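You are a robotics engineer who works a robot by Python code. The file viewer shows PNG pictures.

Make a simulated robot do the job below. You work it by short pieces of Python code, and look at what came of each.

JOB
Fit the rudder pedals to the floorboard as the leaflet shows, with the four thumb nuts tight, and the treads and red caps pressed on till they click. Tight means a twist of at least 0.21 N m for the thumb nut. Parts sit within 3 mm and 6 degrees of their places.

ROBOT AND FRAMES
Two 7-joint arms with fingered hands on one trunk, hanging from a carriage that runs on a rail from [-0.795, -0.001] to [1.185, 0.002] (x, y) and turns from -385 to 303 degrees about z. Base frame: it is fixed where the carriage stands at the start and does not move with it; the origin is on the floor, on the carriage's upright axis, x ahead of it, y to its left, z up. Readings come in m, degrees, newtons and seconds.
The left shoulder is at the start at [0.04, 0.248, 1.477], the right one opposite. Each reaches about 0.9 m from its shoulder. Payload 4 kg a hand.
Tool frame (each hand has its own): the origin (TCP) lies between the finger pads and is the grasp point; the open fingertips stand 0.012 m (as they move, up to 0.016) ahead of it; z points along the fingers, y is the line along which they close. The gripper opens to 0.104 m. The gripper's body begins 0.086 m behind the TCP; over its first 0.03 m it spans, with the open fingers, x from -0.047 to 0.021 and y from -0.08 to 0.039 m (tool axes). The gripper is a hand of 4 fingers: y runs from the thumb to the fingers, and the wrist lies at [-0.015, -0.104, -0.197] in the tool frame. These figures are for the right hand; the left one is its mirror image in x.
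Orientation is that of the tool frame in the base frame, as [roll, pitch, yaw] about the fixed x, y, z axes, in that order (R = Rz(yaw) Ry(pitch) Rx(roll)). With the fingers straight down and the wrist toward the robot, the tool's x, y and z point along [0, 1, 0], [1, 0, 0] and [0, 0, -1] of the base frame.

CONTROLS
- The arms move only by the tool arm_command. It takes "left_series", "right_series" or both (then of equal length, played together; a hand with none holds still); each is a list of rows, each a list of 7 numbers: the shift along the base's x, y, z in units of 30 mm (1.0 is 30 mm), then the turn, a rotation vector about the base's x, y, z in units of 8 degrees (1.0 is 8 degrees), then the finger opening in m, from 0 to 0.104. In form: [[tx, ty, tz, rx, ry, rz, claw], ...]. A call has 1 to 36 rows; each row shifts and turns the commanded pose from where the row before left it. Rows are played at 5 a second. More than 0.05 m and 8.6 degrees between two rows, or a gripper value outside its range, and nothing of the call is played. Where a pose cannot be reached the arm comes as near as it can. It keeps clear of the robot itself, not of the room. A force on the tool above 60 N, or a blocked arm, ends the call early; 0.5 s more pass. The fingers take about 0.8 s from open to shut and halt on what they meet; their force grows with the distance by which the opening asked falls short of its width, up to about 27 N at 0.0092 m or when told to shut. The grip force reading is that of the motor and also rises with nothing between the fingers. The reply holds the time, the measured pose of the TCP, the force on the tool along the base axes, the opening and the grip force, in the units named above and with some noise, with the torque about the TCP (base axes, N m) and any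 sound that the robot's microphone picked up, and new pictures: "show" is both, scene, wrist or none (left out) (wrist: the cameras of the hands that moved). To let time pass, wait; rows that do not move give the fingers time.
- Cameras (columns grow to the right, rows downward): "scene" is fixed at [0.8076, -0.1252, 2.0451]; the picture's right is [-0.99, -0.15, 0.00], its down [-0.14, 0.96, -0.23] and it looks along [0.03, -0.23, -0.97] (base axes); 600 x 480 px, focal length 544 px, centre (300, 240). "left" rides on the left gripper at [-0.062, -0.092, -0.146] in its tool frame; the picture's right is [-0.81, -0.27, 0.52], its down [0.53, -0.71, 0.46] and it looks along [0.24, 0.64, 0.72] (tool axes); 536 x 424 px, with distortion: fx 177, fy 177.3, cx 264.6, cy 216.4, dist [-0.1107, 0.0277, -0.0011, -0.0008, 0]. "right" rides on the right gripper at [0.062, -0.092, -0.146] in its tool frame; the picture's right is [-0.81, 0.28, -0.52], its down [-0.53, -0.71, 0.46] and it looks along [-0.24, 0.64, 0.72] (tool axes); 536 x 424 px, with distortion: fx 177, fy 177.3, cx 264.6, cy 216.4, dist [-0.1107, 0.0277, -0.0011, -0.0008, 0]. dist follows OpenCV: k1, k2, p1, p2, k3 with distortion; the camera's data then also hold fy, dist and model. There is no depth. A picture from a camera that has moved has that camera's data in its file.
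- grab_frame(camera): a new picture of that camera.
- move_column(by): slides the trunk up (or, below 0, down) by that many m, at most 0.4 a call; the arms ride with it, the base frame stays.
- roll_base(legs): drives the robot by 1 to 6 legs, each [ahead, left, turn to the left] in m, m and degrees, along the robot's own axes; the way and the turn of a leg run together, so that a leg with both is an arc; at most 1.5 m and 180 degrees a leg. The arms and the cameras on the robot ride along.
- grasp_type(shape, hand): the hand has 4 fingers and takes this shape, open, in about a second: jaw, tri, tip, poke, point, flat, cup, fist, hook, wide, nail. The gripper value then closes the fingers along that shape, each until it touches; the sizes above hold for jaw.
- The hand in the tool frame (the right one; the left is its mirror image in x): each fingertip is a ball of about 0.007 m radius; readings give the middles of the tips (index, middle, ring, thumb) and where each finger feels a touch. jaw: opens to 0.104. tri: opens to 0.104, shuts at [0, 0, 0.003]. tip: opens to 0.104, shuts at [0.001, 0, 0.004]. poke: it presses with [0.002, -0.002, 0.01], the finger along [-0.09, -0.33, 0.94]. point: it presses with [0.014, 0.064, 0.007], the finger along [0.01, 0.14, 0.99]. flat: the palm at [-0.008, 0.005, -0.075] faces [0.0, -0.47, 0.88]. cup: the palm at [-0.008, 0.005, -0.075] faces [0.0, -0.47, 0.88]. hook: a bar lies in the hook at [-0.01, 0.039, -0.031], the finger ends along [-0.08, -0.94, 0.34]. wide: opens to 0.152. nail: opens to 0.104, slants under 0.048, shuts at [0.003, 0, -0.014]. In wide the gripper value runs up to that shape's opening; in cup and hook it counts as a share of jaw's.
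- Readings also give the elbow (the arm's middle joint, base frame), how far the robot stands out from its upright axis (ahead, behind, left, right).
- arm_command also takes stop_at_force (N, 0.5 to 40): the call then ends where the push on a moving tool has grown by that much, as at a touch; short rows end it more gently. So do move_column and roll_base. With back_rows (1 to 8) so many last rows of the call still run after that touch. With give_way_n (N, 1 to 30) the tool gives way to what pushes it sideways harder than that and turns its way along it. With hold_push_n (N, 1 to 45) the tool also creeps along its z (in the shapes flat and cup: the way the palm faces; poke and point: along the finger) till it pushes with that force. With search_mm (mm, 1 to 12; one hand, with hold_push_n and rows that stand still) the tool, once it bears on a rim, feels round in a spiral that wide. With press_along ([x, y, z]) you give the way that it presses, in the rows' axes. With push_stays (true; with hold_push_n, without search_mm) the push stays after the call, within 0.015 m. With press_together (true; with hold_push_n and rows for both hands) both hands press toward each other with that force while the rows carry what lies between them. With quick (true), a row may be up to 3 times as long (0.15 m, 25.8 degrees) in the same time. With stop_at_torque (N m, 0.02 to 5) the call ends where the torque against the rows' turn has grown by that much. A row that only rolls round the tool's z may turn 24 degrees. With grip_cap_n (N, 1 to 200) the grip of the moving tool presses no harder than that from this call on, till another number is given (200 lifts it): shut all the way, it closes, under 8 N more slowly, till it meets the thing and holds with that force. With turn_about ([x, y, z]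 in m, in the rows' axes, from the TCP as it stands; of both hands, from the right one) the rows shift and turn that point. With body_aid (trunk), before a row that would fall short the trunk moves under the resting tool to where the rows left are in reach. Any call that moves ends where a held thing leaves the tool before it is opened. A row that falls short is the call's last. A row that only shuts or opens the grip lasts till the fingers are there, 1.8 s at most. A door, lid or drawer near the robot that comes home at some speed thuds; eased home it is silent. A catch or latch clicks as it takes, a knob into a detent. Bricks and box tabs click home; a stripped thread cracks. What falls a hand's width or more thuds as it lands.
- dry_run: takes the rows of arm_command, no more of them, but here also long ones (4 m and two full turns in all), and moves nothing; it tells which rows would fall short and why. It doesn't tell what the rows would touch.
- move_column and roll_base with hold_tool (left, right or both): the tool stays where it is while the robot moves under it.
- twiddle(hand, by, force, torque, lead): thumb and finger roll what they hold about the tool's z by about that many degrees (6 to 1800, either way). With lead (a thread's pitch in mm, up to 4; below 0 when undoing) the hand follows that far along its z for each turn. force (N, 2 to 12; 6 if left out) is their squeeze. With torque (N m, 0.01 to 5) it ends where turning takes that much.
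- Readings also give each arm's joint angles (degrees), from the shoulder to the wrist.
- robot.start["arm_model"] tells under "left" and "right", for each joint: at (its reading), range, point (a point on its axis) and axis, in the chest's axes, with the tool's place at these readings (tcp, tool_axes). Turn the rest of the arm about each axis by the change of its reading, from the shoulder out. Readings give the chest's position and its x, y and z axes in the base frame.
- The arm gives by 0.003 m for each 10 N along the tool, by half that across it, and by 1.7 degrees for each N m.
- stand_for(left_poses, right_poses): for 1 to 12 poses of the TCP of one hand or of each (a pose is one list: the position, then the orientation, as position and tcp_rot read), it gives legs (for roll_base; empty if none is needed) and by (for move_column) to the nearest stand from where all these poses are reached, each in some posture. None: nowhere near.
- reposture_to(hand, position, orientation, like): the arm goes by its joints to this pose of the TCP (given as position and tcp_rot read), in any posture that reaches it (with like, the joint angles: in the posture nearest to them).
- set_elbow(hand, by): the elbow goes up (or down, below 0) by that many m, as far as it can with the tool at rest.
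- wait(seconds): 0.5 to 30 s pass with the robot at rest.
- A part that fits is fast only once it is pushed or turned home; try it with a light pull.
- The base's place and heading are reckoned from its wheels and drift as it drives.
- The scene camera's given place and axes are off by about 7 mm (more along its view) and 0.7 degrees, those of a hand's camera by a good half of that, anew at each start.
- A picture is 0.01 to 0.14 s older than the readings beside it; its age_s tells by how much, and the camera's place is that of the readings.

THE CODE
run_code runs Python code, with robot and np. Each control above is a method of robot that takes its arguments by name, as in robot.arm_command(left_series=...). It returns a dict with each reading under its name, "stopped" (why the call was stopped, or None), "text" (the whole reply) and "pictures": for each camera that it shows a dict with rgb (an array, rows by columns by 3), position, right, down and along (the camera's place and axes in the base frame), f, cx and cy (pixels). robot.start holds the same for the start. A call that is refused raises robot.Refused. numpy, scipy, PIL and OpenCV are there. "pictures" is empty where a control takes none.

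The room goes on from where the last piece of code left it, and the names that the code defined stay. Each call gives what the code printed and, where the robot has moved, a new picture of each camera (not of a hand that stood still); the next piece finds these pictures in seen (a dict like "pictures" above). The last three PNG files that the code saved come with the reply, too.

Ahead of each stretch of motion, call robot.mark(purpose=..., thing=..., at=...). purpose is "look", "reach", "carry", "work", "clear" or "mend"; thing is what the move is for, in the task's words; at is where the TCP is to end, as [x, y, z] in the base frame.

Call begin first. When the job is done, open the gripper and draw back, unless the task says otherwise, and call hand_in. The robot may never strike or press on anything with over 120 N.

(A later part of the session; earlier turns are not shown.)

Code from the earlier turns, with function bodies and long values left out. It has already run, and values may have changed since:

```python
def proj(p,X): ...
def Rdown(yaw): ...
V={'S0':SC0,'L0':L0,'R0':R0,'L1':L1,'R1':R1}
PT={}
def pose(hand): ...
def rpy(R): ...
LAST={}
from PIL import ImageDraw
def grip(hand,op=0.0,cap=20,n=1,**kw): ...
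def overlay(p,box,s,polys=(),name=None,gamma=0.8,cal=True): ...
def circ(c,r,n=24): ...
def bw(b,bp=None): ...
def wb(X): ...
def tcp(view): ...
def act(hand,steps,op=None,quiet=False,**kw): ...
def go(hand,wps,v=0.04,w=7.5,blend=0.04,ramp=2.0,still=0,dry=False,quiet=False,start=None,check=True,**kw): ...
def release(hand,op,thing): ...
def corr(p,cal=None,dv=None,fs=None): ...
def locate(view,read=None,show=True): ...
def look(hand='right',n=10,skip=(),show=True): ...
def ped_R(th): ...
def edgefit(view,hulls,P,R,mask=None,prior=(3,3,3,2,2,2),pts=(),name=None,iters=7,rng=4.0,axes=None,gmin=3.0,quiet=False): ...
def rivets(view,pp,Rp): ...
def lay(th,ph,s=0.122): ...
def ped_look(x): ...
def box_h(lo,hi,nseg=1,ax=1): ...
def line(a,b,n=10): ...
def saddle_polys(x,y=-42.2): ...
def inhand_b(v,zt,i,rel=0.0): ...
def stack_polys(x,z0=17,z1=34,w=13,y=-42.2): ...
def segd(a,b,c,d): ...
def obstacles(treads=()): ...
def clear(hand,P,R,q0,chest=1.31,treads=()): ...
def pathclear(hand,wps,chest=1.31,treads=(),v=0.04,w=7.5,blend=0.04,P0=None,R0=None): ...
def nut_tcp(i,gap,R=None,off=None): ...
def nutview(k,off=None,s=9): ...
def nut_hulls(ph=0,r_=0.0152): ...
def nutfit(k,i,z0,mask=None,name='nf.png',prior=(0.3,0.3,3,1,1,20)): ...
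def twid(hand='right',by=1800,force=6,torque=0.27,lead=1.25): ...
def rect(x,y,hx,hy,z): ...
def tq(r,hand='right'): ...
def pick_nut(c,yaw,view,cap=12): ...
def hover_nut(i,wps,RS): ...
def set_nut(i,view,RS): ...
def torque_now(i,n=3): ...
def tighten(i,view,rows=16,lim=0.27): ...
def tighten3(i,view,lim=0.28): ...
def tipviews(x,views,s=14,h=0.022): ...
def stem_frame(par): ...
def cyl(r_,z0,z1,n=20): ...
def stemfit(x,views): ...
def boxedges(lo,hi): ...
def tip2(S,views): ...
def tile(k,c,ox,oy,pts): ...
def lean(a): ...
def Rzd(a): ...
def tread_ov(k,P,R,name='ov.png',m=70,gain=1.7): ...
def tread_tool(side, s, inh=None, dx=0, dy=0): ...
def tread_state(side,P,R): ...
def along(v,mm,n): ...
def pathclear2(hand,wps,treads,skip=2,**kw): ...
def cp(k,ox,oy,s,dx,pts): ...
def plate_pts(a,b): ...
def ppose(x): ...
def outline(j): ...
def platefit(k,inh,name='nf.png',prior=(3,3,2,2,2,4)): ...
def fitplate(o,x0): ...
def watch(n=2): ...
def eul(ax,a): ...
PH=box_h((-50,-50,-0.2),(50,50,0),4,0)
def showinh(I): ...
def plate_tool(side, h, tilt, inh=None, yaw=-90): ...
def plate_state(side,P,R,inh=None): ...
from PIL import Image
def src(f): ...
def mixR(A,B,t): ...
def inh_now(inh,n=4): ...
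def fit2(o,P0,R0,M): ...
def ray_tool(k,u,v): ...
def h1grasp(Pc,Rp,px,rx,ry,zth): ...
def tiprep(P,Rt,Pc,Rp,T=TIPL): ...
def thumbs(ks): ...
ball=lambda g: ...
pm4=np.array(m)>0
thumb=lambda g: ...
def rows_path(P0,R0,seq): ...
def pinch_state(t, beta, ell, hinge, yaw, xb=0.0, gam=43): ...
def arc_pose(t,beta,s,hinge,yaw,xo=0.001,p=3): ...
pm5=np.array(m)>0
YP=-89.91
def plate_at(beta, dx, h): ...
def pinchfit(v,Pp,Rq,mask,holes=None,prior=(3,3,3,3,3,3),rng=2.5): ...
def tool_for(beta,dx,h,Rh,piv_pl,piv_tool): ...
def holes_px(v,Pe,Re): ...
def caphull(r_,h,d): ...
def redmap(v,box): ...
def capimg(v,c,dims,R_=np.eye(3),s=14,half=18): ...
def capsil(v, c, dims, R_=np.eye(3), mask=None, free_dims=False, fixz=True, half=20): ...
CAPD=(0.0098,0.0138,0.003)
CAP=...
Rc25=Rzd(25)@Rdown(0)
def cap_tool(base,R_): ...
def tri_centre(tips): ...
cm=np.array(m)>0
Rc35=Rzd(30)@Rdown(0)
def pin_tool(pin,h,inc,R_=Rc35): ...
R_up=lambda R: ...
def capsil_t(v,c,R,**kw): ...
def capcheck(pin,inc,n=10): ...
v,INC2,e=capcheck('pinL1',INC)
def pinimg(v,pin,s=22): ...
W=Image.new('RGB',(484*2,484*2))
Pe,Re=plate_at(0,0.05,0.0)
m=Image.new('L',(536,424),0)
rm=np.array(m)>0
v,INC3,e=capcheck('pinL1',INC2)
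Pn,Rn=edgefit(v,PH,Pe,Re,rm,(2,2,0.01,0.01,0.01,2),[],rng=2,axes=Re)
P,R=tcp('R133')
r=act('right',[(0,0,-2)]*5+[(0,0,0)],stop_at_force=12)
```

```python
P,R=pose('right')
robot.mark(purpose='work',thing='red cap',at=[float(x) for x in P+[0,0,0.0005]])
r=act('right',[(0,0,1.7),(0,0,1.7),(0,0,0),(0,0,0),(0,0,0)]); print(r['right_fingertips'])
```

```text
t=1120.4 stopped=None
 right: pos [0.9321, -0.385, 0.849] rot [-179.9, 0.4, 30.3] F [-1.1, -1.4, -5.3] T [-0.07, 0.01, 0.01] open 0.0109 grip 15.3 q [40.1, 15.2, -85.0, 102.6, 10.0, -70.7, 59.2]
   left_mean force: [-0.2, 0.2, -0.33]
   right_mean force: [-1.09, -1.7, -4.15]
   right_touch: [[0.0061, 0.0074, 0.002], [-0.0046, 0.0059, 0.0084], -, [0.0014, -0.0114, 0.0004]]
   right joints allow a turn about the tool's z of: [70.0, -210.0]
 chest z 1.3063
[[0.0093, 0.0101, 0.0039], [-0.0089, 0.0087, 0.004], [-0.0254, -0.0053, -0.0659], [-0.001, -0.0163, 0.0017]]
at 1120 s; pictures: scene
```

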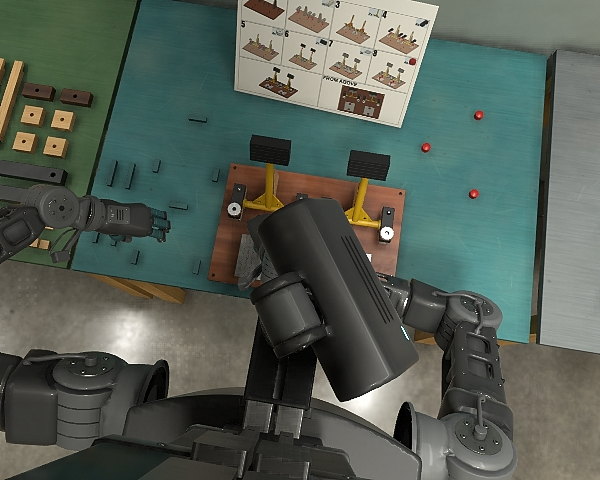

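```python
def to_cap(name,R_=Rc25,extra=()):
    release('right',0.040,'red cap'); P,R=pose('right')
    Ph=cap_tool(CAP[name],R_)+[0,0,0.027]
    wps=[(P+[0,0.004,0.045],R,0.044),(np.array([0.605,-0.375,0.905]),Rc25,0.044)]+list(extra)+[(Ph+[0,0.02,0.03],R_,0.044),(Ph,R_,0.044)]
    pathclear2('right',wps,('L','R'))
    robot.mark(purpose='reach',thing='red cap',at=[float(x) for x in Ph])
    r=go('right',wps,still=1)
    v=look('right',8); c,_=capsil(v,CAP[name],CAPD); CAP[name]=c; capimg(v,c,CAPD,half=28).save('z.png'); return v
v=to_cap('r2')
```

```text
released [0.9322, -0.3849, 0.849] 0.0401 [0.0, -0.8, 0.3] []
['36 fing/stemL j37', '46 fing/stemL j35', '51 fing/stemL j30', '69 fing/stemL j25', '90 knuck/treadR j21', '78 fing/stemR j17', '58 fing/stemR j14', '55 fing/stemR j12', '70 fing/stemR j10', '94 fing/stemR j10', '95 knuck/treadR j13', '75 knuck/treadR j19', '58 knuck/treadR j26', '52 knuck/treadR j33', '59 knuck/treadR j41', '65 cam/treadR j50', '51 cam/treadR j59', '50 cam/treadR j60', '54 cam/treadR j55', '56 cam/treadR j53']
t=1127.0 stopped=None
 right: pos [0.5877, -0.6846, 0.8632] rot [179.9, -0.2, 25.0] F [0.0, -0.9, 0.5] T [0.01, 0.0, 0.02] open 0.0439 grip 0.2 q [57.8, 35.4, -74.4, 61.9, 68.3, -37.5, 1.0]
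   right joints allow a turn about the tool's z of: [110.0, -40.0]
 chest z 1.3069
R134 dv [-0.13 -0.47  0.13] [-0.  0. -0.] sd [0.2  0.16 0.47] res {'TR': [0.0, -0.0]} {} edges 0 0.0
R134 base [ 0.5863 -0.6843  0.8202] dims [ 9.8 13.8  3. ] n 72 rms 0.22
at 1127 s; pictures: scene, right, z.png
```

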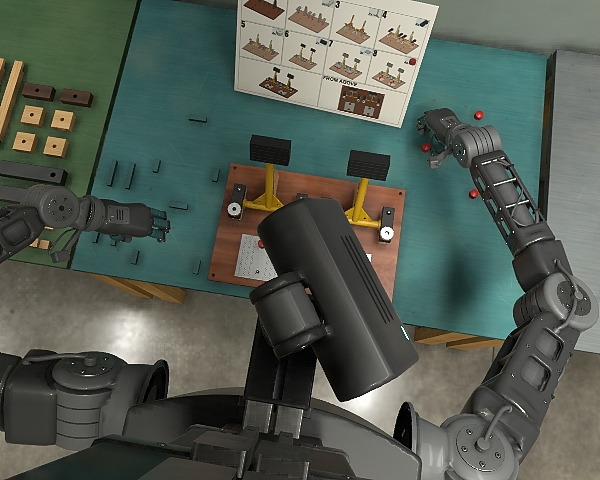

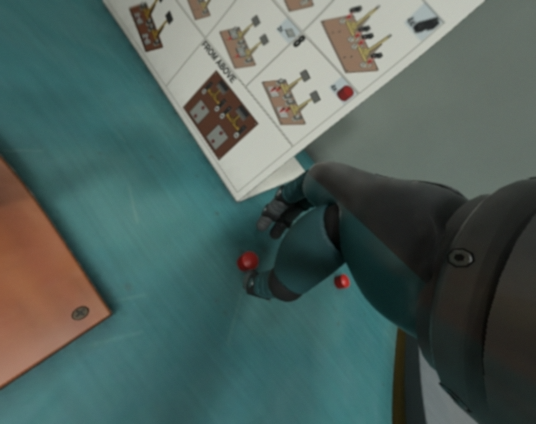

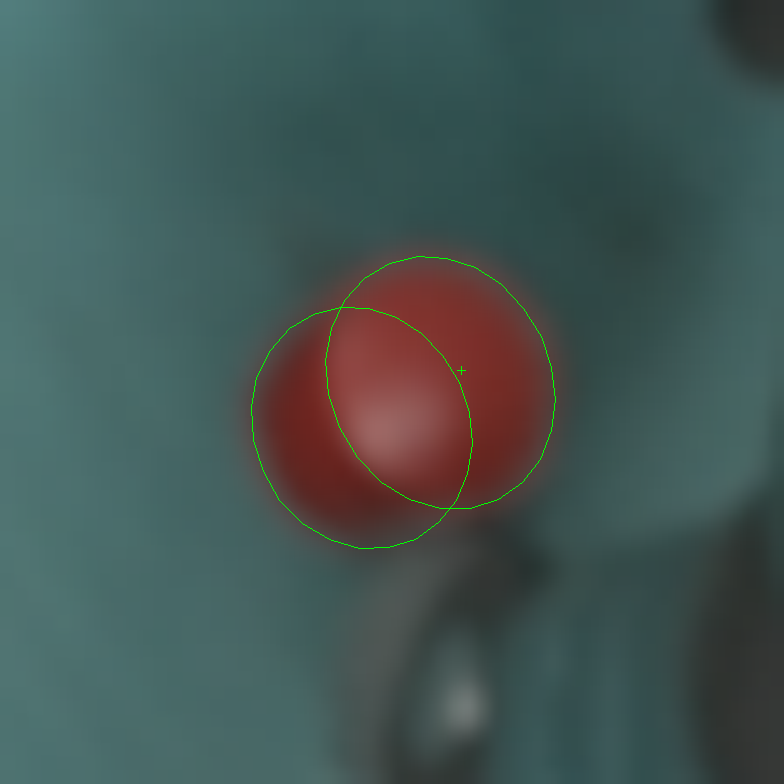

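```python
c4,_=capsil('R134',CAP['r4'],CAPD); CAP['r4']=c4
def pick_cap(name,view,R_=Rc25):
    Pg=CAP[name]-R_@np.array([0.0005,-0.0014,0.0138])
    robot.mark(purpose='reach',thing='red cap',at=[float(x) for x in Pg])
    r=go('right',[(Pg+[0,0,0.01],R_,0.036),(Pg,R_,0.034)],v=0.008,blend=0.005,still=1,start=view,stop_at_force=4)
    if r['stopped']: raise RuntimeError(r['stopped'])
    r=grip('right',0.0,15,2); print(tri_centre(r['right_fingertips']))
    v=look('right',6); P,R=tcp(v)
    c,_=capsil(v,CAP[name]+[0.0002,0.0005,0],CAPD,mask=cm); inc=R.T@(c-P); print('cap base in tool',(inc*1000).round(1))
    if not(0.007<r['right_opening']<0.018) or r['right_gripper_force']<5: raise RuntimeError('grip')
    return v,inc
def carry_cap(view,inc,pin,R_=Rc35,first=None):
    P,R=tcp(view); inc=np.array([0.0007,-0.0013,inc[2]]); Ph=pin_tool(pin,0.006,inc,R_)
    yy=min(Ph[1]+0.005,-0.345)
    wps=(first or [(P+[0,0.012,0.055],Rc25,None)])+[(np.array([0.605,-0.375,0.905]),Rc25,None),(np.array([Ph[0]-0.012,max(yy,-0.372),0.893]),R_,None),(Ph,R_,None)]
    pathclear2('right',wps,('L','R'))
    robot.mark(purpose='carry',thing='red cap',at=[float(x) for x in Ph])
    r=go('right',wps,still=2,start=view); print(tri_centre(r['right_fingertips']))
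    return capcheck(pin,inc)
v,inc=pick_cap('r2','R134')
v,inc,e=carry_cap(v,inc,'pinL2')
Pe,Re=plate_at(0,0.05,0.0)
Pn,Rn=edgefit(v,PH,Pe,Re,rm,(2,2,0.01,0.01,0.01,2),[],name='nf.png',rng=2,axes=Re); print(wb(Pn).round(2))
```

```text
R134 base [ 0.4679 -0.7895  0.8202] dims [ 9.8 13.8  3. ] n 72 rms 0.23
t=1128.8 stopped=None
 right: pos [0.587, -0.6851, 0.8342] rot [-180.0, 0.2, 24.9] F [-0.1, 0.1, -0.2] T [0.01, 0.01, -0.02] open 0.0338 grip 0.1 q [56.0, 32.6, -74.2, 56.6, 69.0, -34.9, -2.2]
   right joints allow a turn about the tool's z of: [100.0, -30.0]
 chest z 1.3069
t=1130.3 stopped=None
 right: pos [0.5871, -0.685, 0.8341] rot [-180.0, 0.2, 24.9] F [0.0, 0.3, 0.1] T [-0.01, 0.03, -0.02] open 0.0128 grip 15.5 q [56.0, 32.6, -74.2, 56.7, 68.9, -34.9, -2.2]
   left_mean force: [-0.2, -0.22, 0.07]
   right_mean force: [0.14, -0.08, -0.01]
   right_touch: [[0.0059, 0.0071, 0.0022], [-0.0069, 0.0092, 0.0021], -, [-0.0006, -0.009, 0.001]]
   right joints allow a turn about the tool's z of: [100.0, -30.0]
 chest z 1.3069
[[0.009, 0.01, 0.004], [-0.0107, 0.0117, 0.0029], [-0.025, -0.0067, -0.0597], [0.0005, -0.0142, 0.003]]
(array([-0.0018,  0.0002]), np.float64(0.014567972875551768))
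R135 dv [ 0.54  0.08 -0.09] [-0.  0. -0.] sd [0.18 0.15 0.47] res {'TR': [0.0, 0.0]} {} edges 0 0.0
R135 base [ 0.586  -0.6861  0.8202] dims [ 9.8 13.8  3. ] n 43 rms 0.28
cap base in tool [-0.7  0.4 13.8]
['59 cam/treadR j54', '53 cam/treadR j57', '49 cam/treadR j61', '54 cam/treadR j56', '63 neck/treadR j47', '55 knuck/treadR j38', '53 knuck/treadR j30', '64 knuck/treadR j23', '84 knuck/treadR j16', '99 knuck/treadR j11', '87 fing/stemR j9', '69 fing/stemR j10', '66 fing/stemR j11', '80 fing/stemR j13', '104 knuck/stemR j16', '99 fing/stemL j20', '83 fing/stemL j24', '82 fing/stemL j29', '93 fing/stemL j31', '98 fing/stemL j31']
t=1134.9 stopped=None
 right: pos [0.9299, -0.3185, 0.8637] rot [-180.0, -0.3, 30.1] F [-0.1, 0.1, 0.0] T [0.04, 0.01, 0.01] open 0.0113 grip 15.2 q [35.7, 16.6, -87.2, 112.4, 4.4, -78.1, 62.8]
   left_mean force: [0.01, 0.07, -0.05]
   right_mean force: [0.36, 0.34, -0.03]
   right_touch: [[0.0047, 0.0067, 0.0027], [-0.0069, 0.0091, 0.0024], -, [-0.0012, -0.0087, 0.0013]]
   right joints allow a turn about the tool's z of: [60.0, -240.0]
 chest z 1.3058
(array([-0.0017,  0.0005]), np.float64(0.014022373302765971))
R136 dv [ 0.59  0.27 -1.08] [ 0.   -0.01 -0.  ] sd [0.25 0.28 0.27] res {'BL': [0.1, 0.0]} {} edges 8 0.14
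R136 base [ 0.9287 -0.3203  0.8502] dims [ 9.8 13.8  3. ] n 43 rms 0.51
tcp [ 0.9299 -0.3191  0.864 ] [-179.99   -0.35   30.25] cap in tool [-1.8  0.4 13.8] base vs pin tip [-2.7 -2.   5.6]
fit [-0.58  0.87  0.   -0.    0.    0.22] sd [0.07 0.08 0.01 0.01 0.01 0.11] mad 0.12 bias 0.06 n 159
[100.87  76.38   4.  ]
at 1135 s; pictures: scene, right, z.png, nf.png
```

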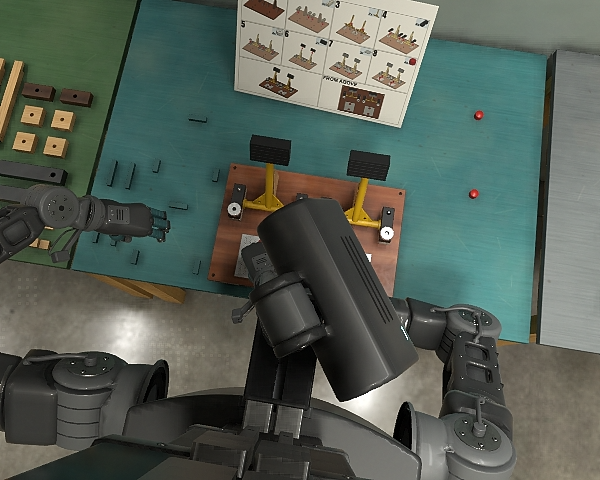

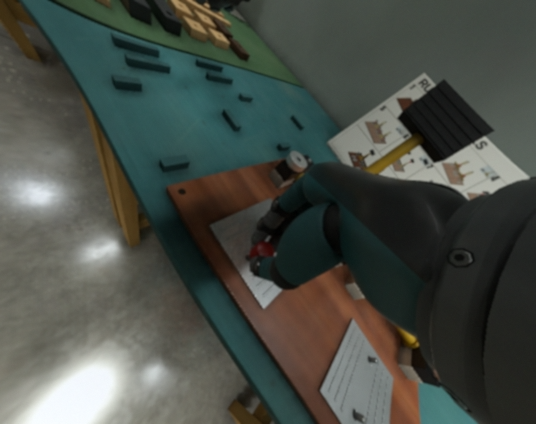

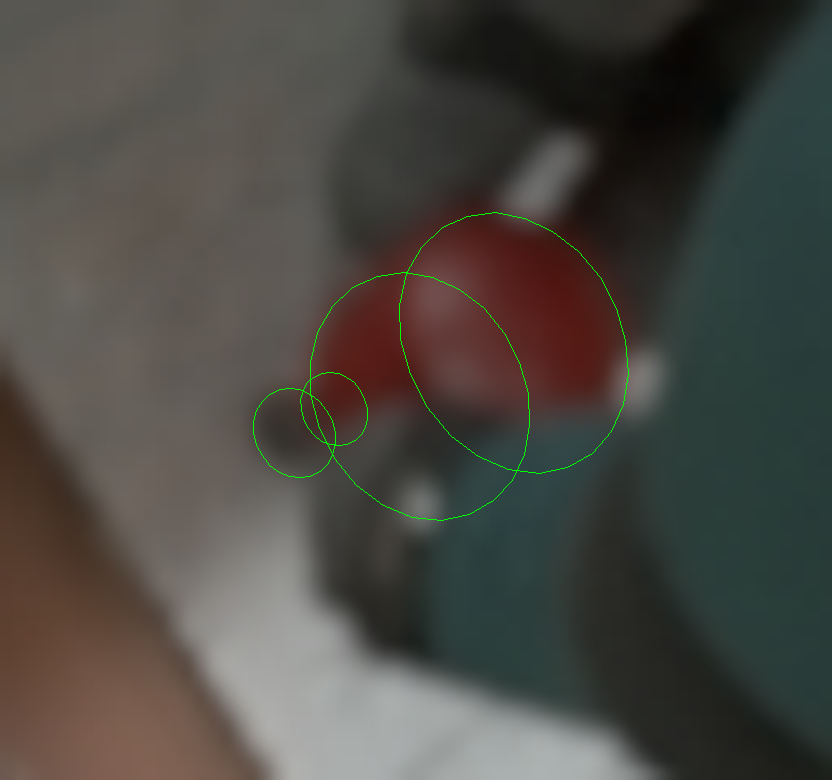

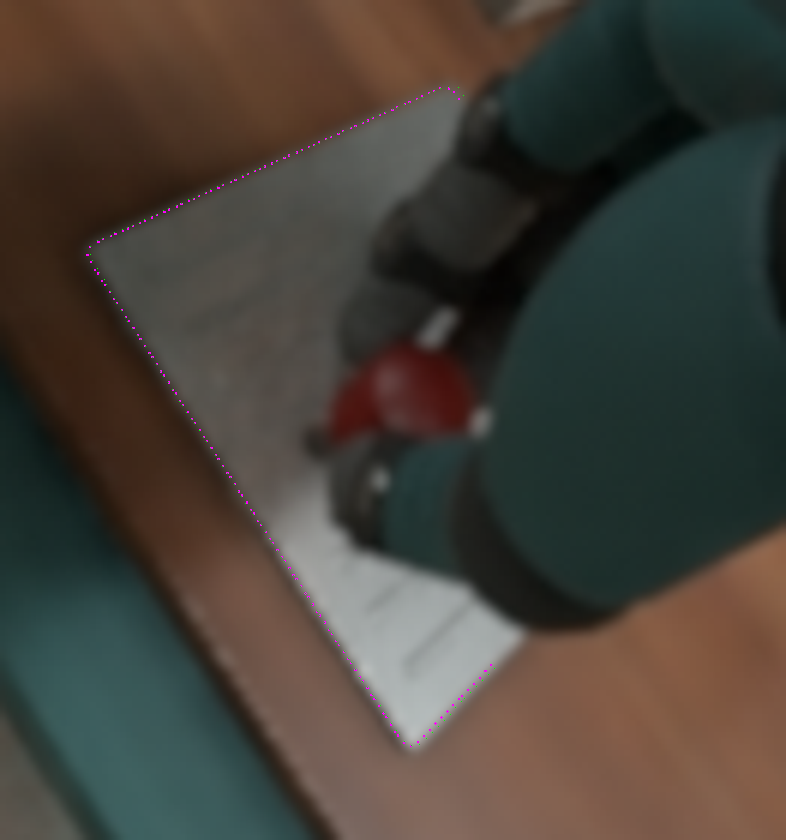

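```python
def seat_cap(view,dx,dy,h,inc):
    P,R=tcp(view); zseat=0.8346+inc[2]
    robot.mark(purpose='carry',thing='red cap',at=[float(P[0]+dx/1000),float(P[1]+dy/1000),float(zseat+0.001)])
    n=int(round((h+11-3)/2))
    r=act('right',[(dx*0.45,dy*0.45,-1.2),(dx*0.55,dy*0.55,-1.8)]+[(0,0,-2)]*n+[(0,0,0)],stop_at_force=4)
    z=r['right_position'][2]; print('over the seat by %.1f mm'%((z-zseat)*1000))
    if z-zseat>0.004: return False
    snapped='snap' in r['text']
    if not snapped:
        robot.mark(purpose='work',thing='red cap',at=[float(P[0]+dx/1000),float(P[1]+dy/1000),float(zseat)])
        r=act('right',[(0,0,-2)]*5+[(0,0,0)],stop_at_force=12); snapped='snap' in r['text']
    print('snapped',snapped)
    if not snapped: return False
    F=r['right_force'][2]; d=(max(F,0)/1.4+2.6)/2
    r=act('right',[(0,0,d),(0,0,d),(0,0,0),(0,0,0),(0,0,0)]); return r['right_mean force'][2]<-2
ok=seat_cap('R136',3.3,2.6,5.6,inc); print(ok)
v,_,e=capcheck('pinL2',inc,6)
```

```text
t=1137.5 stopped=stopped in row 10 (right hand): the force on the tool changed by as much as was asked; the commanded pose now lies on the row's line, as far along as the tool got
 right: pos [0.9332, -0.3158, 0.8495] rot [179.9, -0.3, 30.1] F [-1.0, -0.6, 0.1] T [0.02, -0.04, 0.02] open 0.0114 grip 14.9 q [34.7, 16.1, -87.9, 110.3, 3.0, -76.4, 63.3]
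   right_touch: [[0.0049, 0.0069, 0.0012], [-0.0073, 0.0089, 0.0028], -, [-0.001, -0.009, 0.0009]]
   right joints allow a turn about the tool's z of: [60.0, -230.0]
   stopped in row 10 (right hand): the force on the tool changed by as much as was asked; the commanded pose now lies on the row's line, as far along as the tool got
 chest z 1.3058
over the seat by 1.1 mm
t=1139.1 stopped=stopped in row 5 (right hand): the force on the tool changed by as much as was asked; the commanded pose now lies on the row's line, as far along as the tool got
 right: pos [0.9332, -0.3182, 0.847] rot [-179.9, -0.3, 30.1] F [-3.2, 0.3, 1.6] T [-0.03, 0.03, -0.02] open 0.0114 grip 14.8 q [34.4, 15.9, -87.7, 110.0, 2.8, -76.3, 63.1]
   right_touch: [[0.0056, 0.006, 0.0018], [-0.0064, 0.0089, 0.0043], -, [-0.001, -0.0111, 0.0022]]
   right joints allow a turn about the tool's z of: [60.0, -230.0]
   heard: snap
   stopped in row 5 (right hand): the force on the tool changed by as much as was asked; the commanded pose now lies on the row's line, as far along as the tool got
 chest z 1.3057
snapped True
t=1140.1 stopped=None
 right: pos [0.9332, -0.3168, 0.8482] rot [-180.0, -0.3, 30.1] F [-0.9, -1.1, -7.5] T [-0.04, -0.05, 0.01] open 0.0109 grip 15.1 q [34.4, 16.0, -87.7, 110.2, 2.8, -76.4, 63.1]
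   left_mean force: [-0.1, -0.14, 0.11]
   right_mean force: [-1.21, -1.32, -7.15]
   right_touch: [[0.0063, 0.0064, 0.0018], [-0.0067, 0.0086, 0.0042], -, [-0.0004, -0.0103, 0.0013]]
   right joints allow a turn about the tool's z of: [60.0, -230.0]
 chest z 1.3057
True
R137 dv [ 0.8   0.06 -0.32] [-0.01  0.   -0.  ] sd [0.26 0.28 0.26] res {'BL': [0.1, 0.3]} {} edges 9 0.15
R137 base [ 0.9309 -0.3183  0.8349] dims [ 9.8 13.8  3. ] n 40 rms 0.66
tcp [ 0.9327 -0.3171  0.8488] [-179.97   -0.34   30.08] cap in tool [-2.2  0.1 13.8] base vs pin tip [-0.4  0.  -9.7]
at 1140 s; pictures: scene, right, z.png
```

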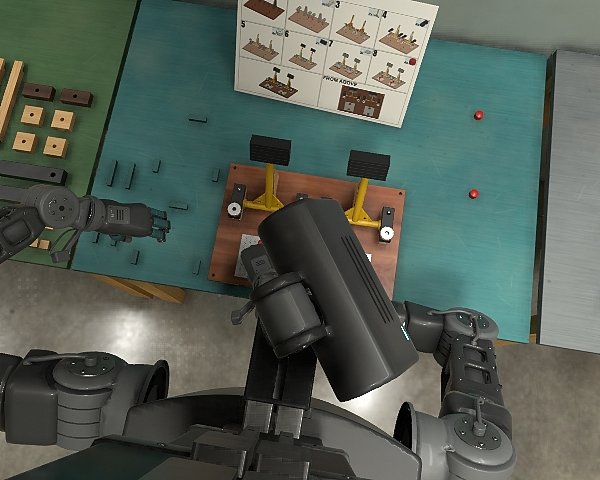

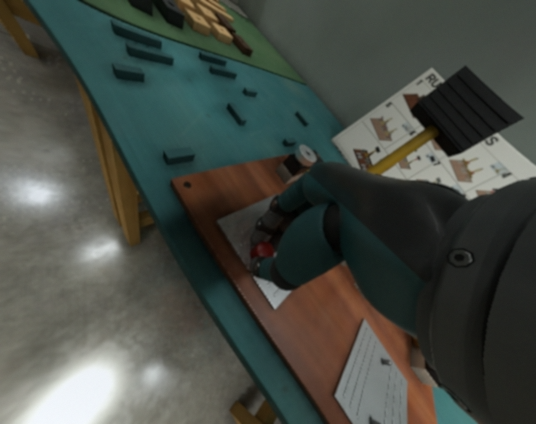

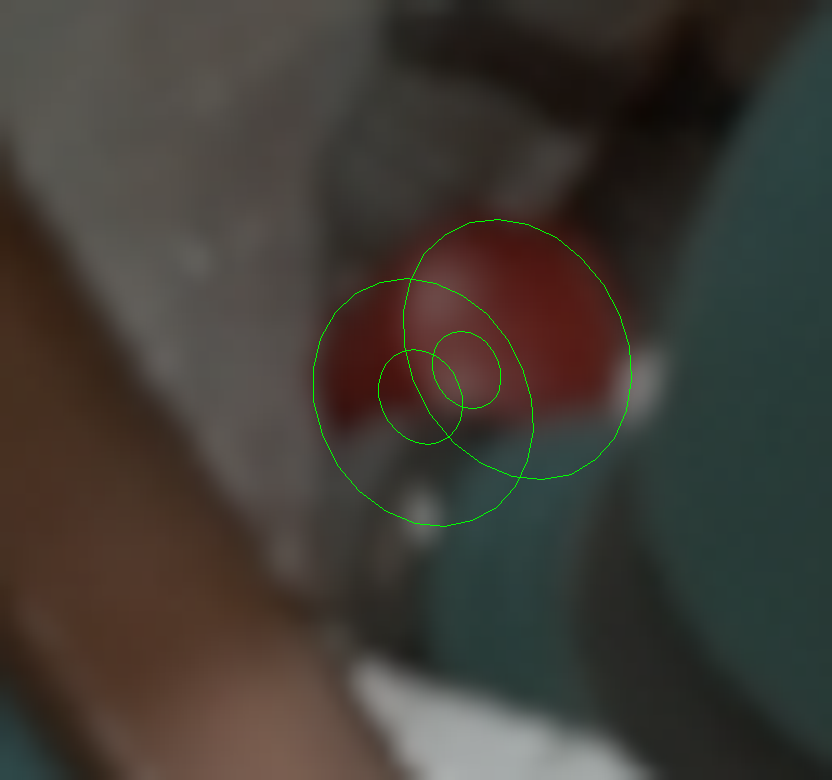

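```python
q0=[56.0,32.6,-74.2,56.7,68.9,-34.9,-2.2]
for ch in (1.306,1.26,1.22,1.18,1.14):
    out=[]
    for n_,Pq,yw in (('r4',CAP['r4']+[0,0,0.014],0),('r4',CAP['r4']+[0,0,0.014],15),('r4',CAP['r4']+[0,0,0.014],-15),('R1',np.array([*PT['pinR1'][:2],0.865]),30),('R1hi',np.array([0.70,-0.385,0.895]),30),('way',np.array([0.60,-0.40,0.90]),25)):
        q,e,el,oo,mg=clear('right',Pq,Rzd(yw)@Rdown(0),q0,ch,('L','R')); out.append('%s/%d e%.0f j%d el%d'%(n_,yw,e*1000,mg,q[3]))
    print(ch,out)
```

```text
1.306 ['r4/0 e53 j1 el3', 'r4/15 e64 j1 el3', 'r4/-15 e47 j1 el3', 'R1/30 e0 j19 el124', 'R1hi/30 e0 j14 el129', 'way/25 e0 j14 el129']
1.26 ['r4/0 e26 j1 el3', 'r4/15 e39 j1 el3', 'r4/-15 e18 j5 el7', 'R1/30 e0 j13 el130', 'R1hi/30 e0 j9 el134', 'way/25 e0 j9 el134']
1.22 ['r4/0 e5 j4 el6', 'r4/15 e22 j1 el3', 'r4/-15 e0 j8 el10', 'R1/30 e0 j9 el134', 'R1hi/30 e0 j5 el138', 'way/25 e0 j5 el138']
1.18 ['r4/0 e0 j22 el24', 'r4/15 e9 j1 el3', 'r4/-15 e0 j27 el29', 'R1/30 e0 j5 el138', 'R1hi/30 e0 j2 el141', 'way/25 e0 j3 el140']
1.14 ['r4/0 e0 j30 el32', 'r4/15 e0 j10 el12', 'r4/-15 e0 j34 el36', 'R1/30 e0 j3 el140', 'R1hi/30 e0 j1 el143', 'way/25 e0 j1 el142']
at 1140 s; pictures: none, as the robot has not moved
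```

```python
def to_cap(name,R_=Rc25,via=np.array([0.605,-0.375,0.905]),hz=0.027):
    release('right',0.040,'red cap'); P,R=pose('right')
    Ph=cap_tool(CAP[name],R_)+[0,0,hz]; d=via-Ph; d[2]=0; d/=np.linalg.norm(d)
    wps=[(P+[0,0,0.045],R,0.044),(via,Rc25,0.044),(Ph+d*0.02+[0,0,0.025],R_,0.044),(Ph,R_,0.044)]
    pathclear2('right',wps,('L','R'))
    robot.mark(purpose='reach',thing='red cap',at=[float(x) for x in Ph])
    r=go('right',wps,still=1)
    v=look('right',8); c,_=capsil(v,CAP[name],CAPD); CAP[name]=c; capimg(v,c,CAPD,half=28).save('z.png'); return v
v=to_cap('r3',via=np.array([0.59,-0.375,0.905]))
```

```text
released [0.9328, -0.3178, 0.8479] 0.0416 [0.3, -0.4, 0.8] []
['100 fing/stemL j32', '104 fing/stemL j28', '103 fing/stemL j24', '107 fing/stemL j19', '122 fing/stemL j16', '107 fing/stemR j13', '85 fing/stemR j10', '74 fing/stemR j9', '78 fing/stemR j8', '95 fing/stemR j8', '111 knuck/treadR j10', '113 knuck/treadR j15', '111 knuck/treadR j21', '118 knuck/treadR j28', '132 knuck/treadR j35', '152 knuck/treadR j43', '175 cam/treadR j52', '179 cam/treadR j59', '181 cam/treadR j61']
t=1146.5 stopped=None
 right: pos [0.4667, -0.5884, 0.8642] rot [180.0, 0.2, 25.1] F [0.4, -0.3, -0.4] T [-0.01, 0.03, -0.02] open 0.0442 grip 0.1 q [50.6, 59.9, -74.1, 82.6, 75.3, -32.3, -4.0]
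   right joints allow a turn about the tool's z of: [0.0, -80.0]
 chest z 1.3076
R138 dv [ 0.13 -0.22 -0.46] [ 0.    0.01 -0.  ] sd [0.49 0.27 0.45] res {'TR': [-0.1, 0.2]} {} edges 8 0.11
R138 base [ 0.4622 -0.5861  0.8202] dims [ 9.8 13.8  3. ] n 72 rms 0.34
at 1147 s; pictures: scene, right, z.png
```

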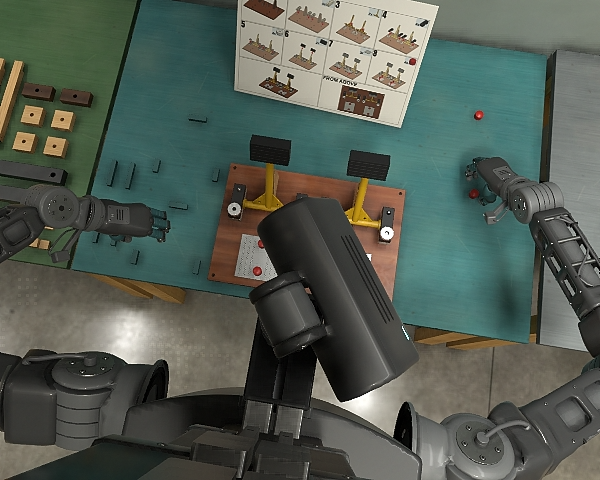

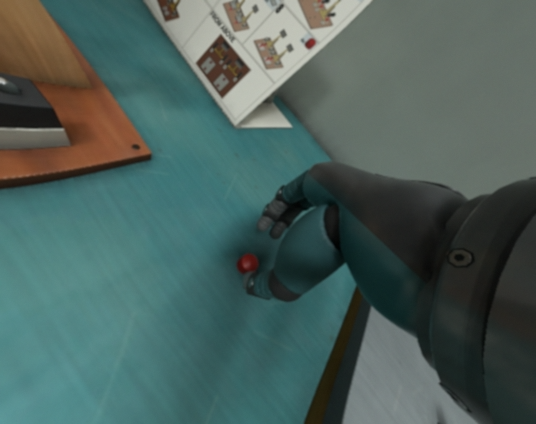

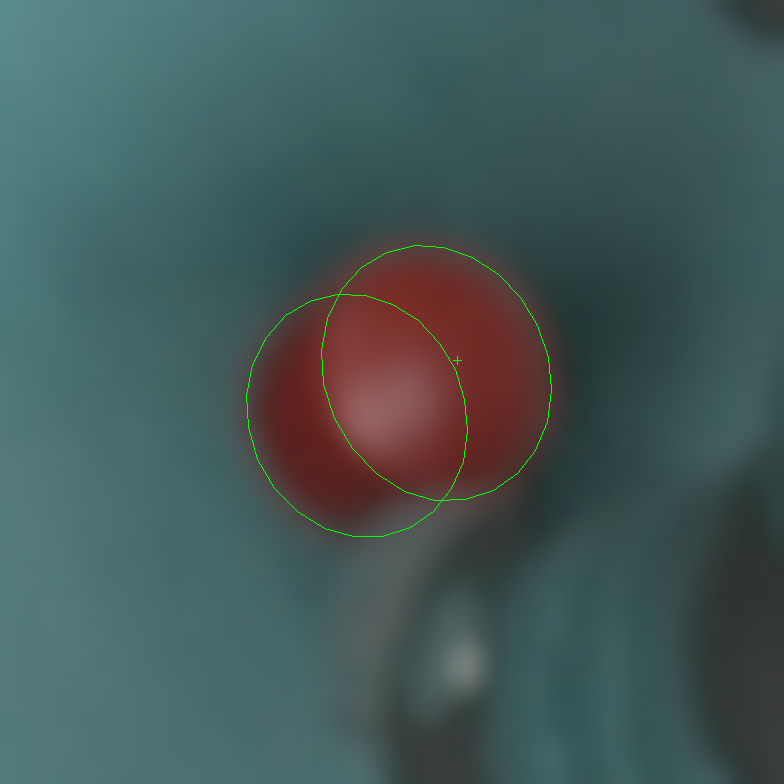

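```python
v,inc=pick_cap('r3','R138')
P,R=tcp(v)
def carry_cap(view,inc,pin,R_=Rc35,first=None,via=np.array([0.60,-0.385,0.90])):
    P,R=tcp(view); Ph=pin_tool(pin,0.006,inc,R_)
    wps=(first or [(P+[0.008,0.012,0.05],Rc25,None)])+[(via,Rc25,None),(Ph+[-0.014,0,0.026],R_,None),(Ph,R_,None)]
    pathclear2('right',wps,('L','R'))
    robot.mark(purpose='carry',thing='red cap',at=[float(x) for x in Ph])
    r=go('right',wps,still=2,start=view); print(tri_centre(r['right_fingertips']))
    return capcheck(pin,inc)
v,inc,e=carry_cap(v,inc,'pinR1')
PeR,ReR=bw([-100,75.8,4]),Rzd(YP)
Pn,Rn=edgefit(v,PH,PeR,ReR,rm,(2,2,0.01,0.01,0.01,2),[],name='nf.png',rng=2,axes=ReR); print(wb(Pn).round(2))
pinimg(v,'pinR2').save('p.png')
```

```text
t=1148.3 stopped=None
 right: pos [0.4618, -0.5864, 0.8336] rot [-179.9, 0.1, 24.8] F [0.1, 0.1, 1.3] T [-0.03, 0.02, -0.01] open 0.0343 grip 0.0 q [48.4, 57.7, -74.4, 78.5, 75.8, -29.4, -5.9]
   right joints allow a turn about the tool's z of: [0.0, 0.0]
 chest z 1.3076
t=1149.8 stopped=None
 right: pos [0.4617, -0.5863, 0.8336] rot [-179.9, 0.1, 24.8] F [-0.8, -0.9, 0.1] T [0.0, 0.0, -0.04] open 0.0121 grip 6.8 q [48.4, 57.7, -74.4, 78.6, 75.7, -29.4, -5.8]
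   left_mean force: [0.1, 0.06, 0.01]
   right_mean force: [0.01, -0.08, 0.3]
   right_touch: [[0.0054, 0.0072, 0.0028], [-0.0061, 0.0063, 0.0029], -, [-0.0001, -0.011, 0.0029]]
   right joints allow a turn about the tool's z of: [0.0, 0.0]
 chest z 1.3076
[[0.0082, 0.0116, 0.0039], [-0.0083, 0.0121, 0.0032], [-0.0245, -0.0071, -0.0558], [-0.0003, -0.0177, 0.0024]]
(array([-0.0005, -0.0018]), np.float64(0.0159309725489731))
R139 dv [ 0.21 -1.34  0.68] [-0.01 -0.01 -0.02] sd [0.42 0.3  0.41] res {'TR': [-0.1, 0.0]} {} edges 6 0.12
R139 base [ 0.4613 -0.5848  0.8202] dims [ 9.8 13.8  3. ] n 41 rms 0.22
cap base in tool [ 0.8 -2.5 14. ]
['183 cam/treadR j63', '178 cam/treadR j57', '167 knuck/treadR j49', '141 knuck/treadR j41', '121 knuck/treadR j33', '107 knuck/treadR j26', '102 knuck/treadR j19', '100 knuck/treadR j14', '86 fing/stemR j12', '58 fing/stemR j13', '43 fing/stemR j15', '38 fing/stemR j18', '36 fing/stemR j19']
t=1153.0 stopped=None
 right: pos [0.731, -0.3838, 0.864] rot [179.9, -0.1, 29.6] F [-0.1, 0.9, 0.4] T [-0.01, -0.01, -0.03] open 0.0131 grip 10.4 q [35.5, 50.8, -77.8, 124.6, 15.9, -57.9, 53.1]
   left_mean force: [-0.35, 0.59, -0.14]
   right_mean force: [-0.11, 0.06, -0.4]
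   right_touch: [[0.0059, 0.0059, 0.0029], [-0.0054, 0.0082, 0.0025], -, [-0.0008, -0.0101, 0.0025]]
   right joints allow a turn about the tool's z of: [80.0, -230.0]
 chest z 1.3054
(array([-0.0008, -0.0005]), np.float64(0.014154986697633385))
R140 dv [ 0.1  -0.03 -1.21] [ 0.01 -0.    0.01] sd [0.24 0.5  0.17] res {} {} edges 15 0.18
R140 base [ 0.7306 -0.3822  0.8506] dims [ 9.8 13.8  3. ] n 42 rms 0.38
tcp [ 0.7309 -0.3831  0.8646] [179.87  -0.19  29.46] cap in tool [ 0.1 -1.  14. ] base vs pin tip [-0.9  0.4  6. ]
fit [-1.31  0.27  0.    0.   -0.   -0.22] sd [0.05 0.05 0.01 0.01 0.01 0.07] mad 0.15 bias 0.1 n 288
[-99.73  77.11   4.  ]
at 1153 s; pictures: scene, right, z.png, nf.png, p.png
```

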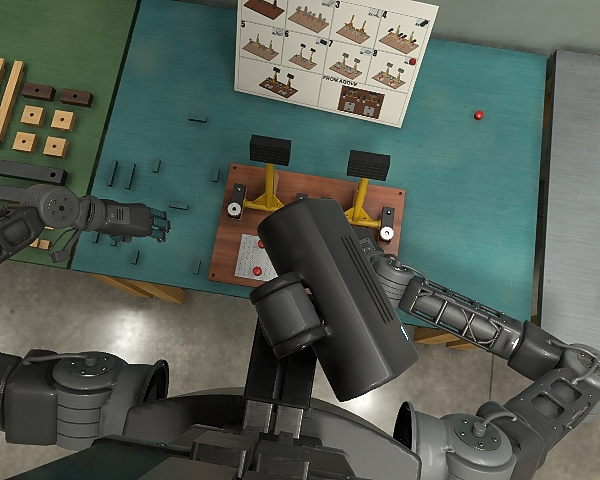

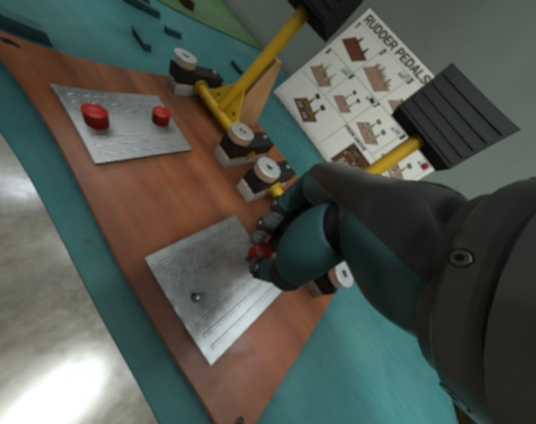

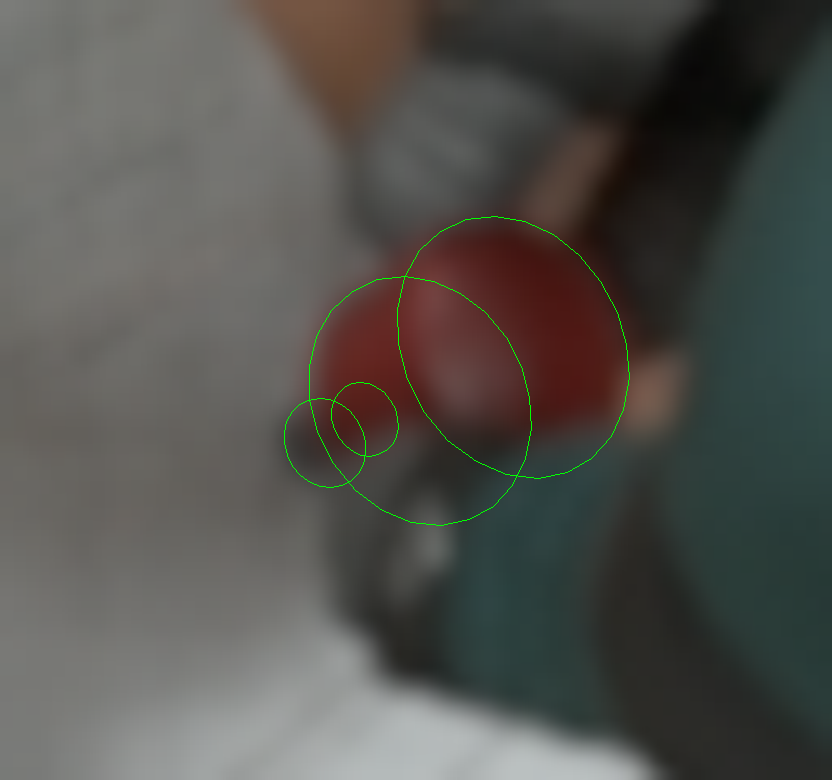

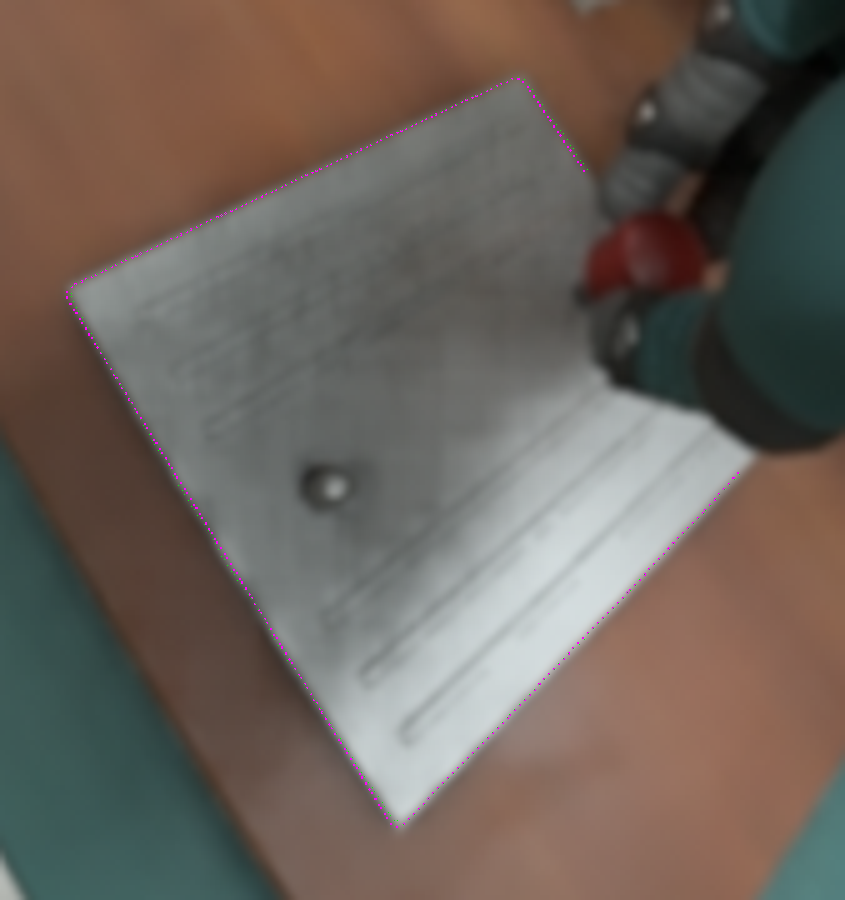

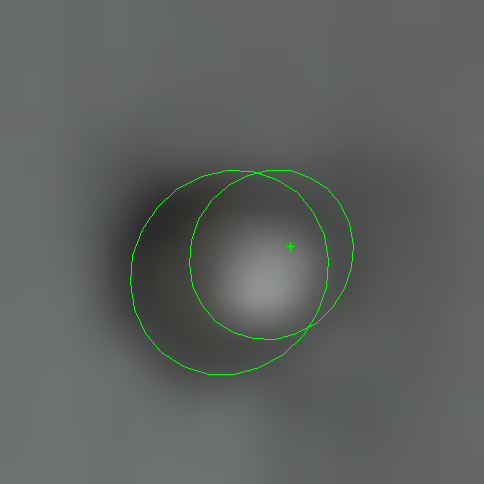

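```python
src_=src(seat_cap).replace("+2.6)/2","+1.6)/2").replace("<-2","<-1.5"); exec(src_)
ok=seat_cap('R140',0.4,0.1,6.0,inc); print(ok)
v,_,e=capcheck('pinR1',inc,6)
```

```text
t=1155.4 stopped=None
 right: pos [0.733, -0.3839, 0.8494] rot [179.8, -0.2, 29.6] F [0.5, 0.5, 2.9] T [0.0, 0.04, -0.02] open 0.0132 grip 14.8 q [35.4, 50.1, -79.5, 122.5, 14.1, -56.2, 54.3]
   right_touch: [[0.0064, 0.0054, 0.0028], [-0.0056, 0.0071, 0.002], -, [-0.0006, -0.0113, 0.0022]]
   right joints allow a turn about the tool's z of: [80.0, -230.0]
 chest z 1.3054
over the seat by 0.8 mm
t=1156.8 stopped=stopped in row 4 (right hand): the force on the tool changed by as much as was asked; the commanded pose now lies on the row's line, as far along as the tool got
 right: pos [0.7316, -0.3824, 0.8492] rot [179.7, -0.1, 29.6] F [-0.3, 1.7, 2.8] T [0.01, 0.03, 0.0] open 0.0114 grip 15.2 q [35.1, 50.1, -79.3, 122.4, 13.9, -56.0, 54.2]
   right_touch: [[0.0053, 0.0063, 0.0021], [-0.0061, 0.0071, 0.0029], -, [-0.0008, -0.0116, 0.0014]]
   right joints allow a turn about the tool's z of: [80.0, -230.0]
   heard: snap
   stopped in row 4 (right hand): the force on the tool changed by as much as was asked; the commanded pose now lies on the row's line, as far along as the tool got
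 chest z 1.3052
snapped True
t=1157.9 stopped=None
 right: pos [0.7322, -0.3821, 0.8496] rot [179.6, -0.2, 29.6] F [0.4, 1.9, -5.1] T [-0.02, -0.05, 0.02] open 0.0123 grip 14.8 q [35.2, 50.2, -79.2, 122.6, 14.1, -56.0, 54.1]
   left_mean force: [-0.23, 0.27, 0.02]
   right_mean force: [0.18, 1.54, -5.4]
   right_touch: [[0.0053, 0.0069, 0.0018], [-0.0057, 0.0074, 0.0028], -, [0.0, -0.0111, 0.0019]]
   right joints allow a turn about the tool's z of: [80.0, -230.0]
 chest z 1.3053
True
R141 dv [-0.    0.23  1.02] [ 0.   -0.01  0.  ] sd [0.24 0.46 0.16] res {} {} edges 13 0.27
R141 base [ 0.7318 -0.382   0.8357] dims [ 9.8 13.8  3. ] n 40 rms 0.36
tcp [ 0.7322 -0.3822  0.8497] [179.8   -0.15  29.54] cap in tool [-0.2 -0.5 14. ] base vs pin tip [ 0.4  0.7 -8.9]
at 1158 s; pictures: scene, right, z.png
```

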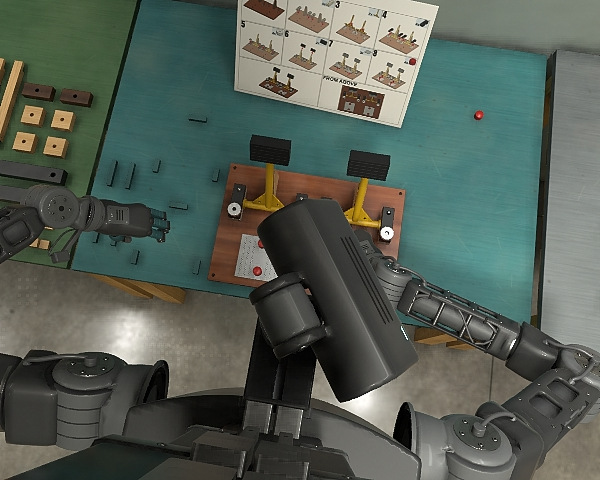

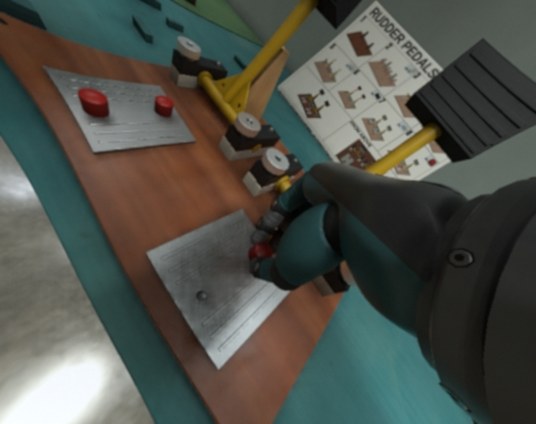

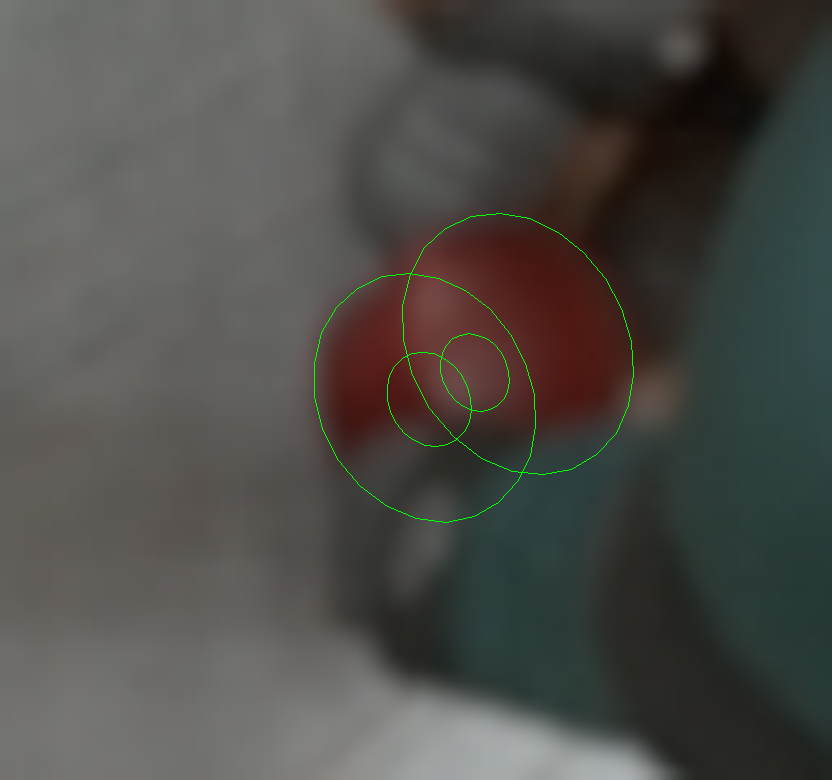

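```python
Rc0=Rdown(0)
P,R=tcp('R141')
Ph=cap_tool(CAP['r4'],Rc0)+[0,0,0.027]; DZ=0.125
wps=[(P+[0,0,0.045],R,0.044),(np.array([0.58,-0.39,0.905]),Rc25,0.044),(np.array([0.50,-0.58,0.96]),Rzd(10)@Rdown(0),0.044),(Ph+[0,0,DZ],Rc0,0.044)]
pathclear2('right',wps,('L','R'))
go('right',wps,dry=True,start='R141')
Pl,Rl=pose('left')
for ch in (1.306,1.18): print(clear('left',Pl,Rl,LAST['r']['left_joint angles'],ch,('L','R')))
print(clear('right',Ph-[0,0,0.027],Rc0,q0,1.18,('L','R')))
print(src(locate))
```

```text
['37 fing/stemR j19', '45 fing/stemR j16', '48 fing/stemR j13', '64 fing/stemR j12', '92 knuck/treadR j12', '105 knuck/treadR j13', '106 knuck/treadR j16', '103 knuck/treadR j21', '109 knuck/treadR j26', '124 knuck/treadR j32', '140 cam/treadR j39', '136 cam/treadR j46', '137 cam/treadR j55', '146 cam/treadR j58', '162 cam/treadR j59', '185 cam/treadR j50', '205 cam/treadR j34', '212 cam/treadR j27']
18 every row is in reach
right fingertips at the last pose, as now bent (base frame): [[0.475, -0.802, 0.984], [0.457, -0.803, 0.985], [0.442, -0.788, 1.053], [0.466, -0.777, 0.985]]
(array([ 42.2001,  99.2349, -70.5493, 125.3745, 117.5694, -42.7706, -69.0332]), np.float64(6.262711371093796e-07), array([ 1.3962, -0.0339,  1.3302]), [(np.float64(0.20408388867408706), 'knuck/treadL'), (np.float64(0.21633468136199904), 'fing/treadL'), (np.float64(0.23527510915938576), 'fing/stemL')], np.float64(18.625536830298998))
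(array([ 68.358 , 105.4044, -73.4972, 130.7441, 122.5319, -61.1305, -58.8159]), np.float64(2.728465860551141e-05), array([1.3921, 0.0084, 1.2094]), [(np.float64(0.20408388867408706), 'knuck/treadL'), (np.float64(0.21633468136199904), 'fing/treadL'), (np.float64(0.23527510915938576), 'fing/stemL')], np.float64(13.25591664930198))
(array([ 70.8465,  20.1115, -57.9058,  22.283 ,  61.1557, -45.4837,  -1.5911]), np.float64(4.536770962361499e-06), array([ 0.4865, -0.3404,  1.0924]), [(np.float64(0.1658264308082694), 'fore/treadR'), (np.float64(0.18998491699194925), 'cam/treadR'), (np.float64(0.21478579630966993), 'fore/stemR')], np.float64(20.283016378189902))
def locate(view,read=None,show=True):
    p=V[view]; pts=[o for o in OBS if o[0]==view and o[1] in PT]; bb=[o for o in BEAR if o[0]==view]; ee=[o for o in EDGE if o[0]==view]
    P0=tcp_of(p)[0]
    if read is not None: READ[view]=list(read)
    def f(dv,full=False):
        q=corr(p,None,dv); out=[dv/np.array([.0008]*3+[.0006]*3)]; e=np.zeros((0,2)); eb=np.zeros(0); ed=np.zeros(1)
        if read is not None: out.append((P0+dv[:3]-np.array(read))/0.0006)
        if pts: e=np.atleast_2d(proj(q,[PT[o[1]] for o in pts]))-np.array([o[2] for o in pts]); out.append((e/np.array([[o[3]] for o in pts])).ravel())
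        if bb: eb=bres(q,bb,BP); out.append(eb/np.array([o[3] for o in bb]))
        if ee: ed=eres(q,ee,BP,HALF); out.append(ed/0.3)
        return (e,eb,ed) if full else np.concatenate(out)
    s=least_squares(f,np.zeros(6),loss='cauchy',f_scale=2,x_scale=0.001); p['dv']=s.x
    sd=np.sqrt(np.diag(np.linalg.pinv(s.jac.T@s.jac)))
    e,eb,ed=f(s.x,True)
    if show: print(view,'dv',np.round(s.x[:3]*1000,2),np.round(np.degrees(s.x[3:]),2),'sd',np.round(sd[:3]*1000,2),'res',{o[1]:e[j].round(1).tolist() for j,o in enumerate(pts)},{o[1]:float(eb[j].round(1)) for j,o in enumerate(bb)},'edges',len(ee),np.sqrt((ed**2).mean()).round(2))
at 1158 s; pictures: scene
```

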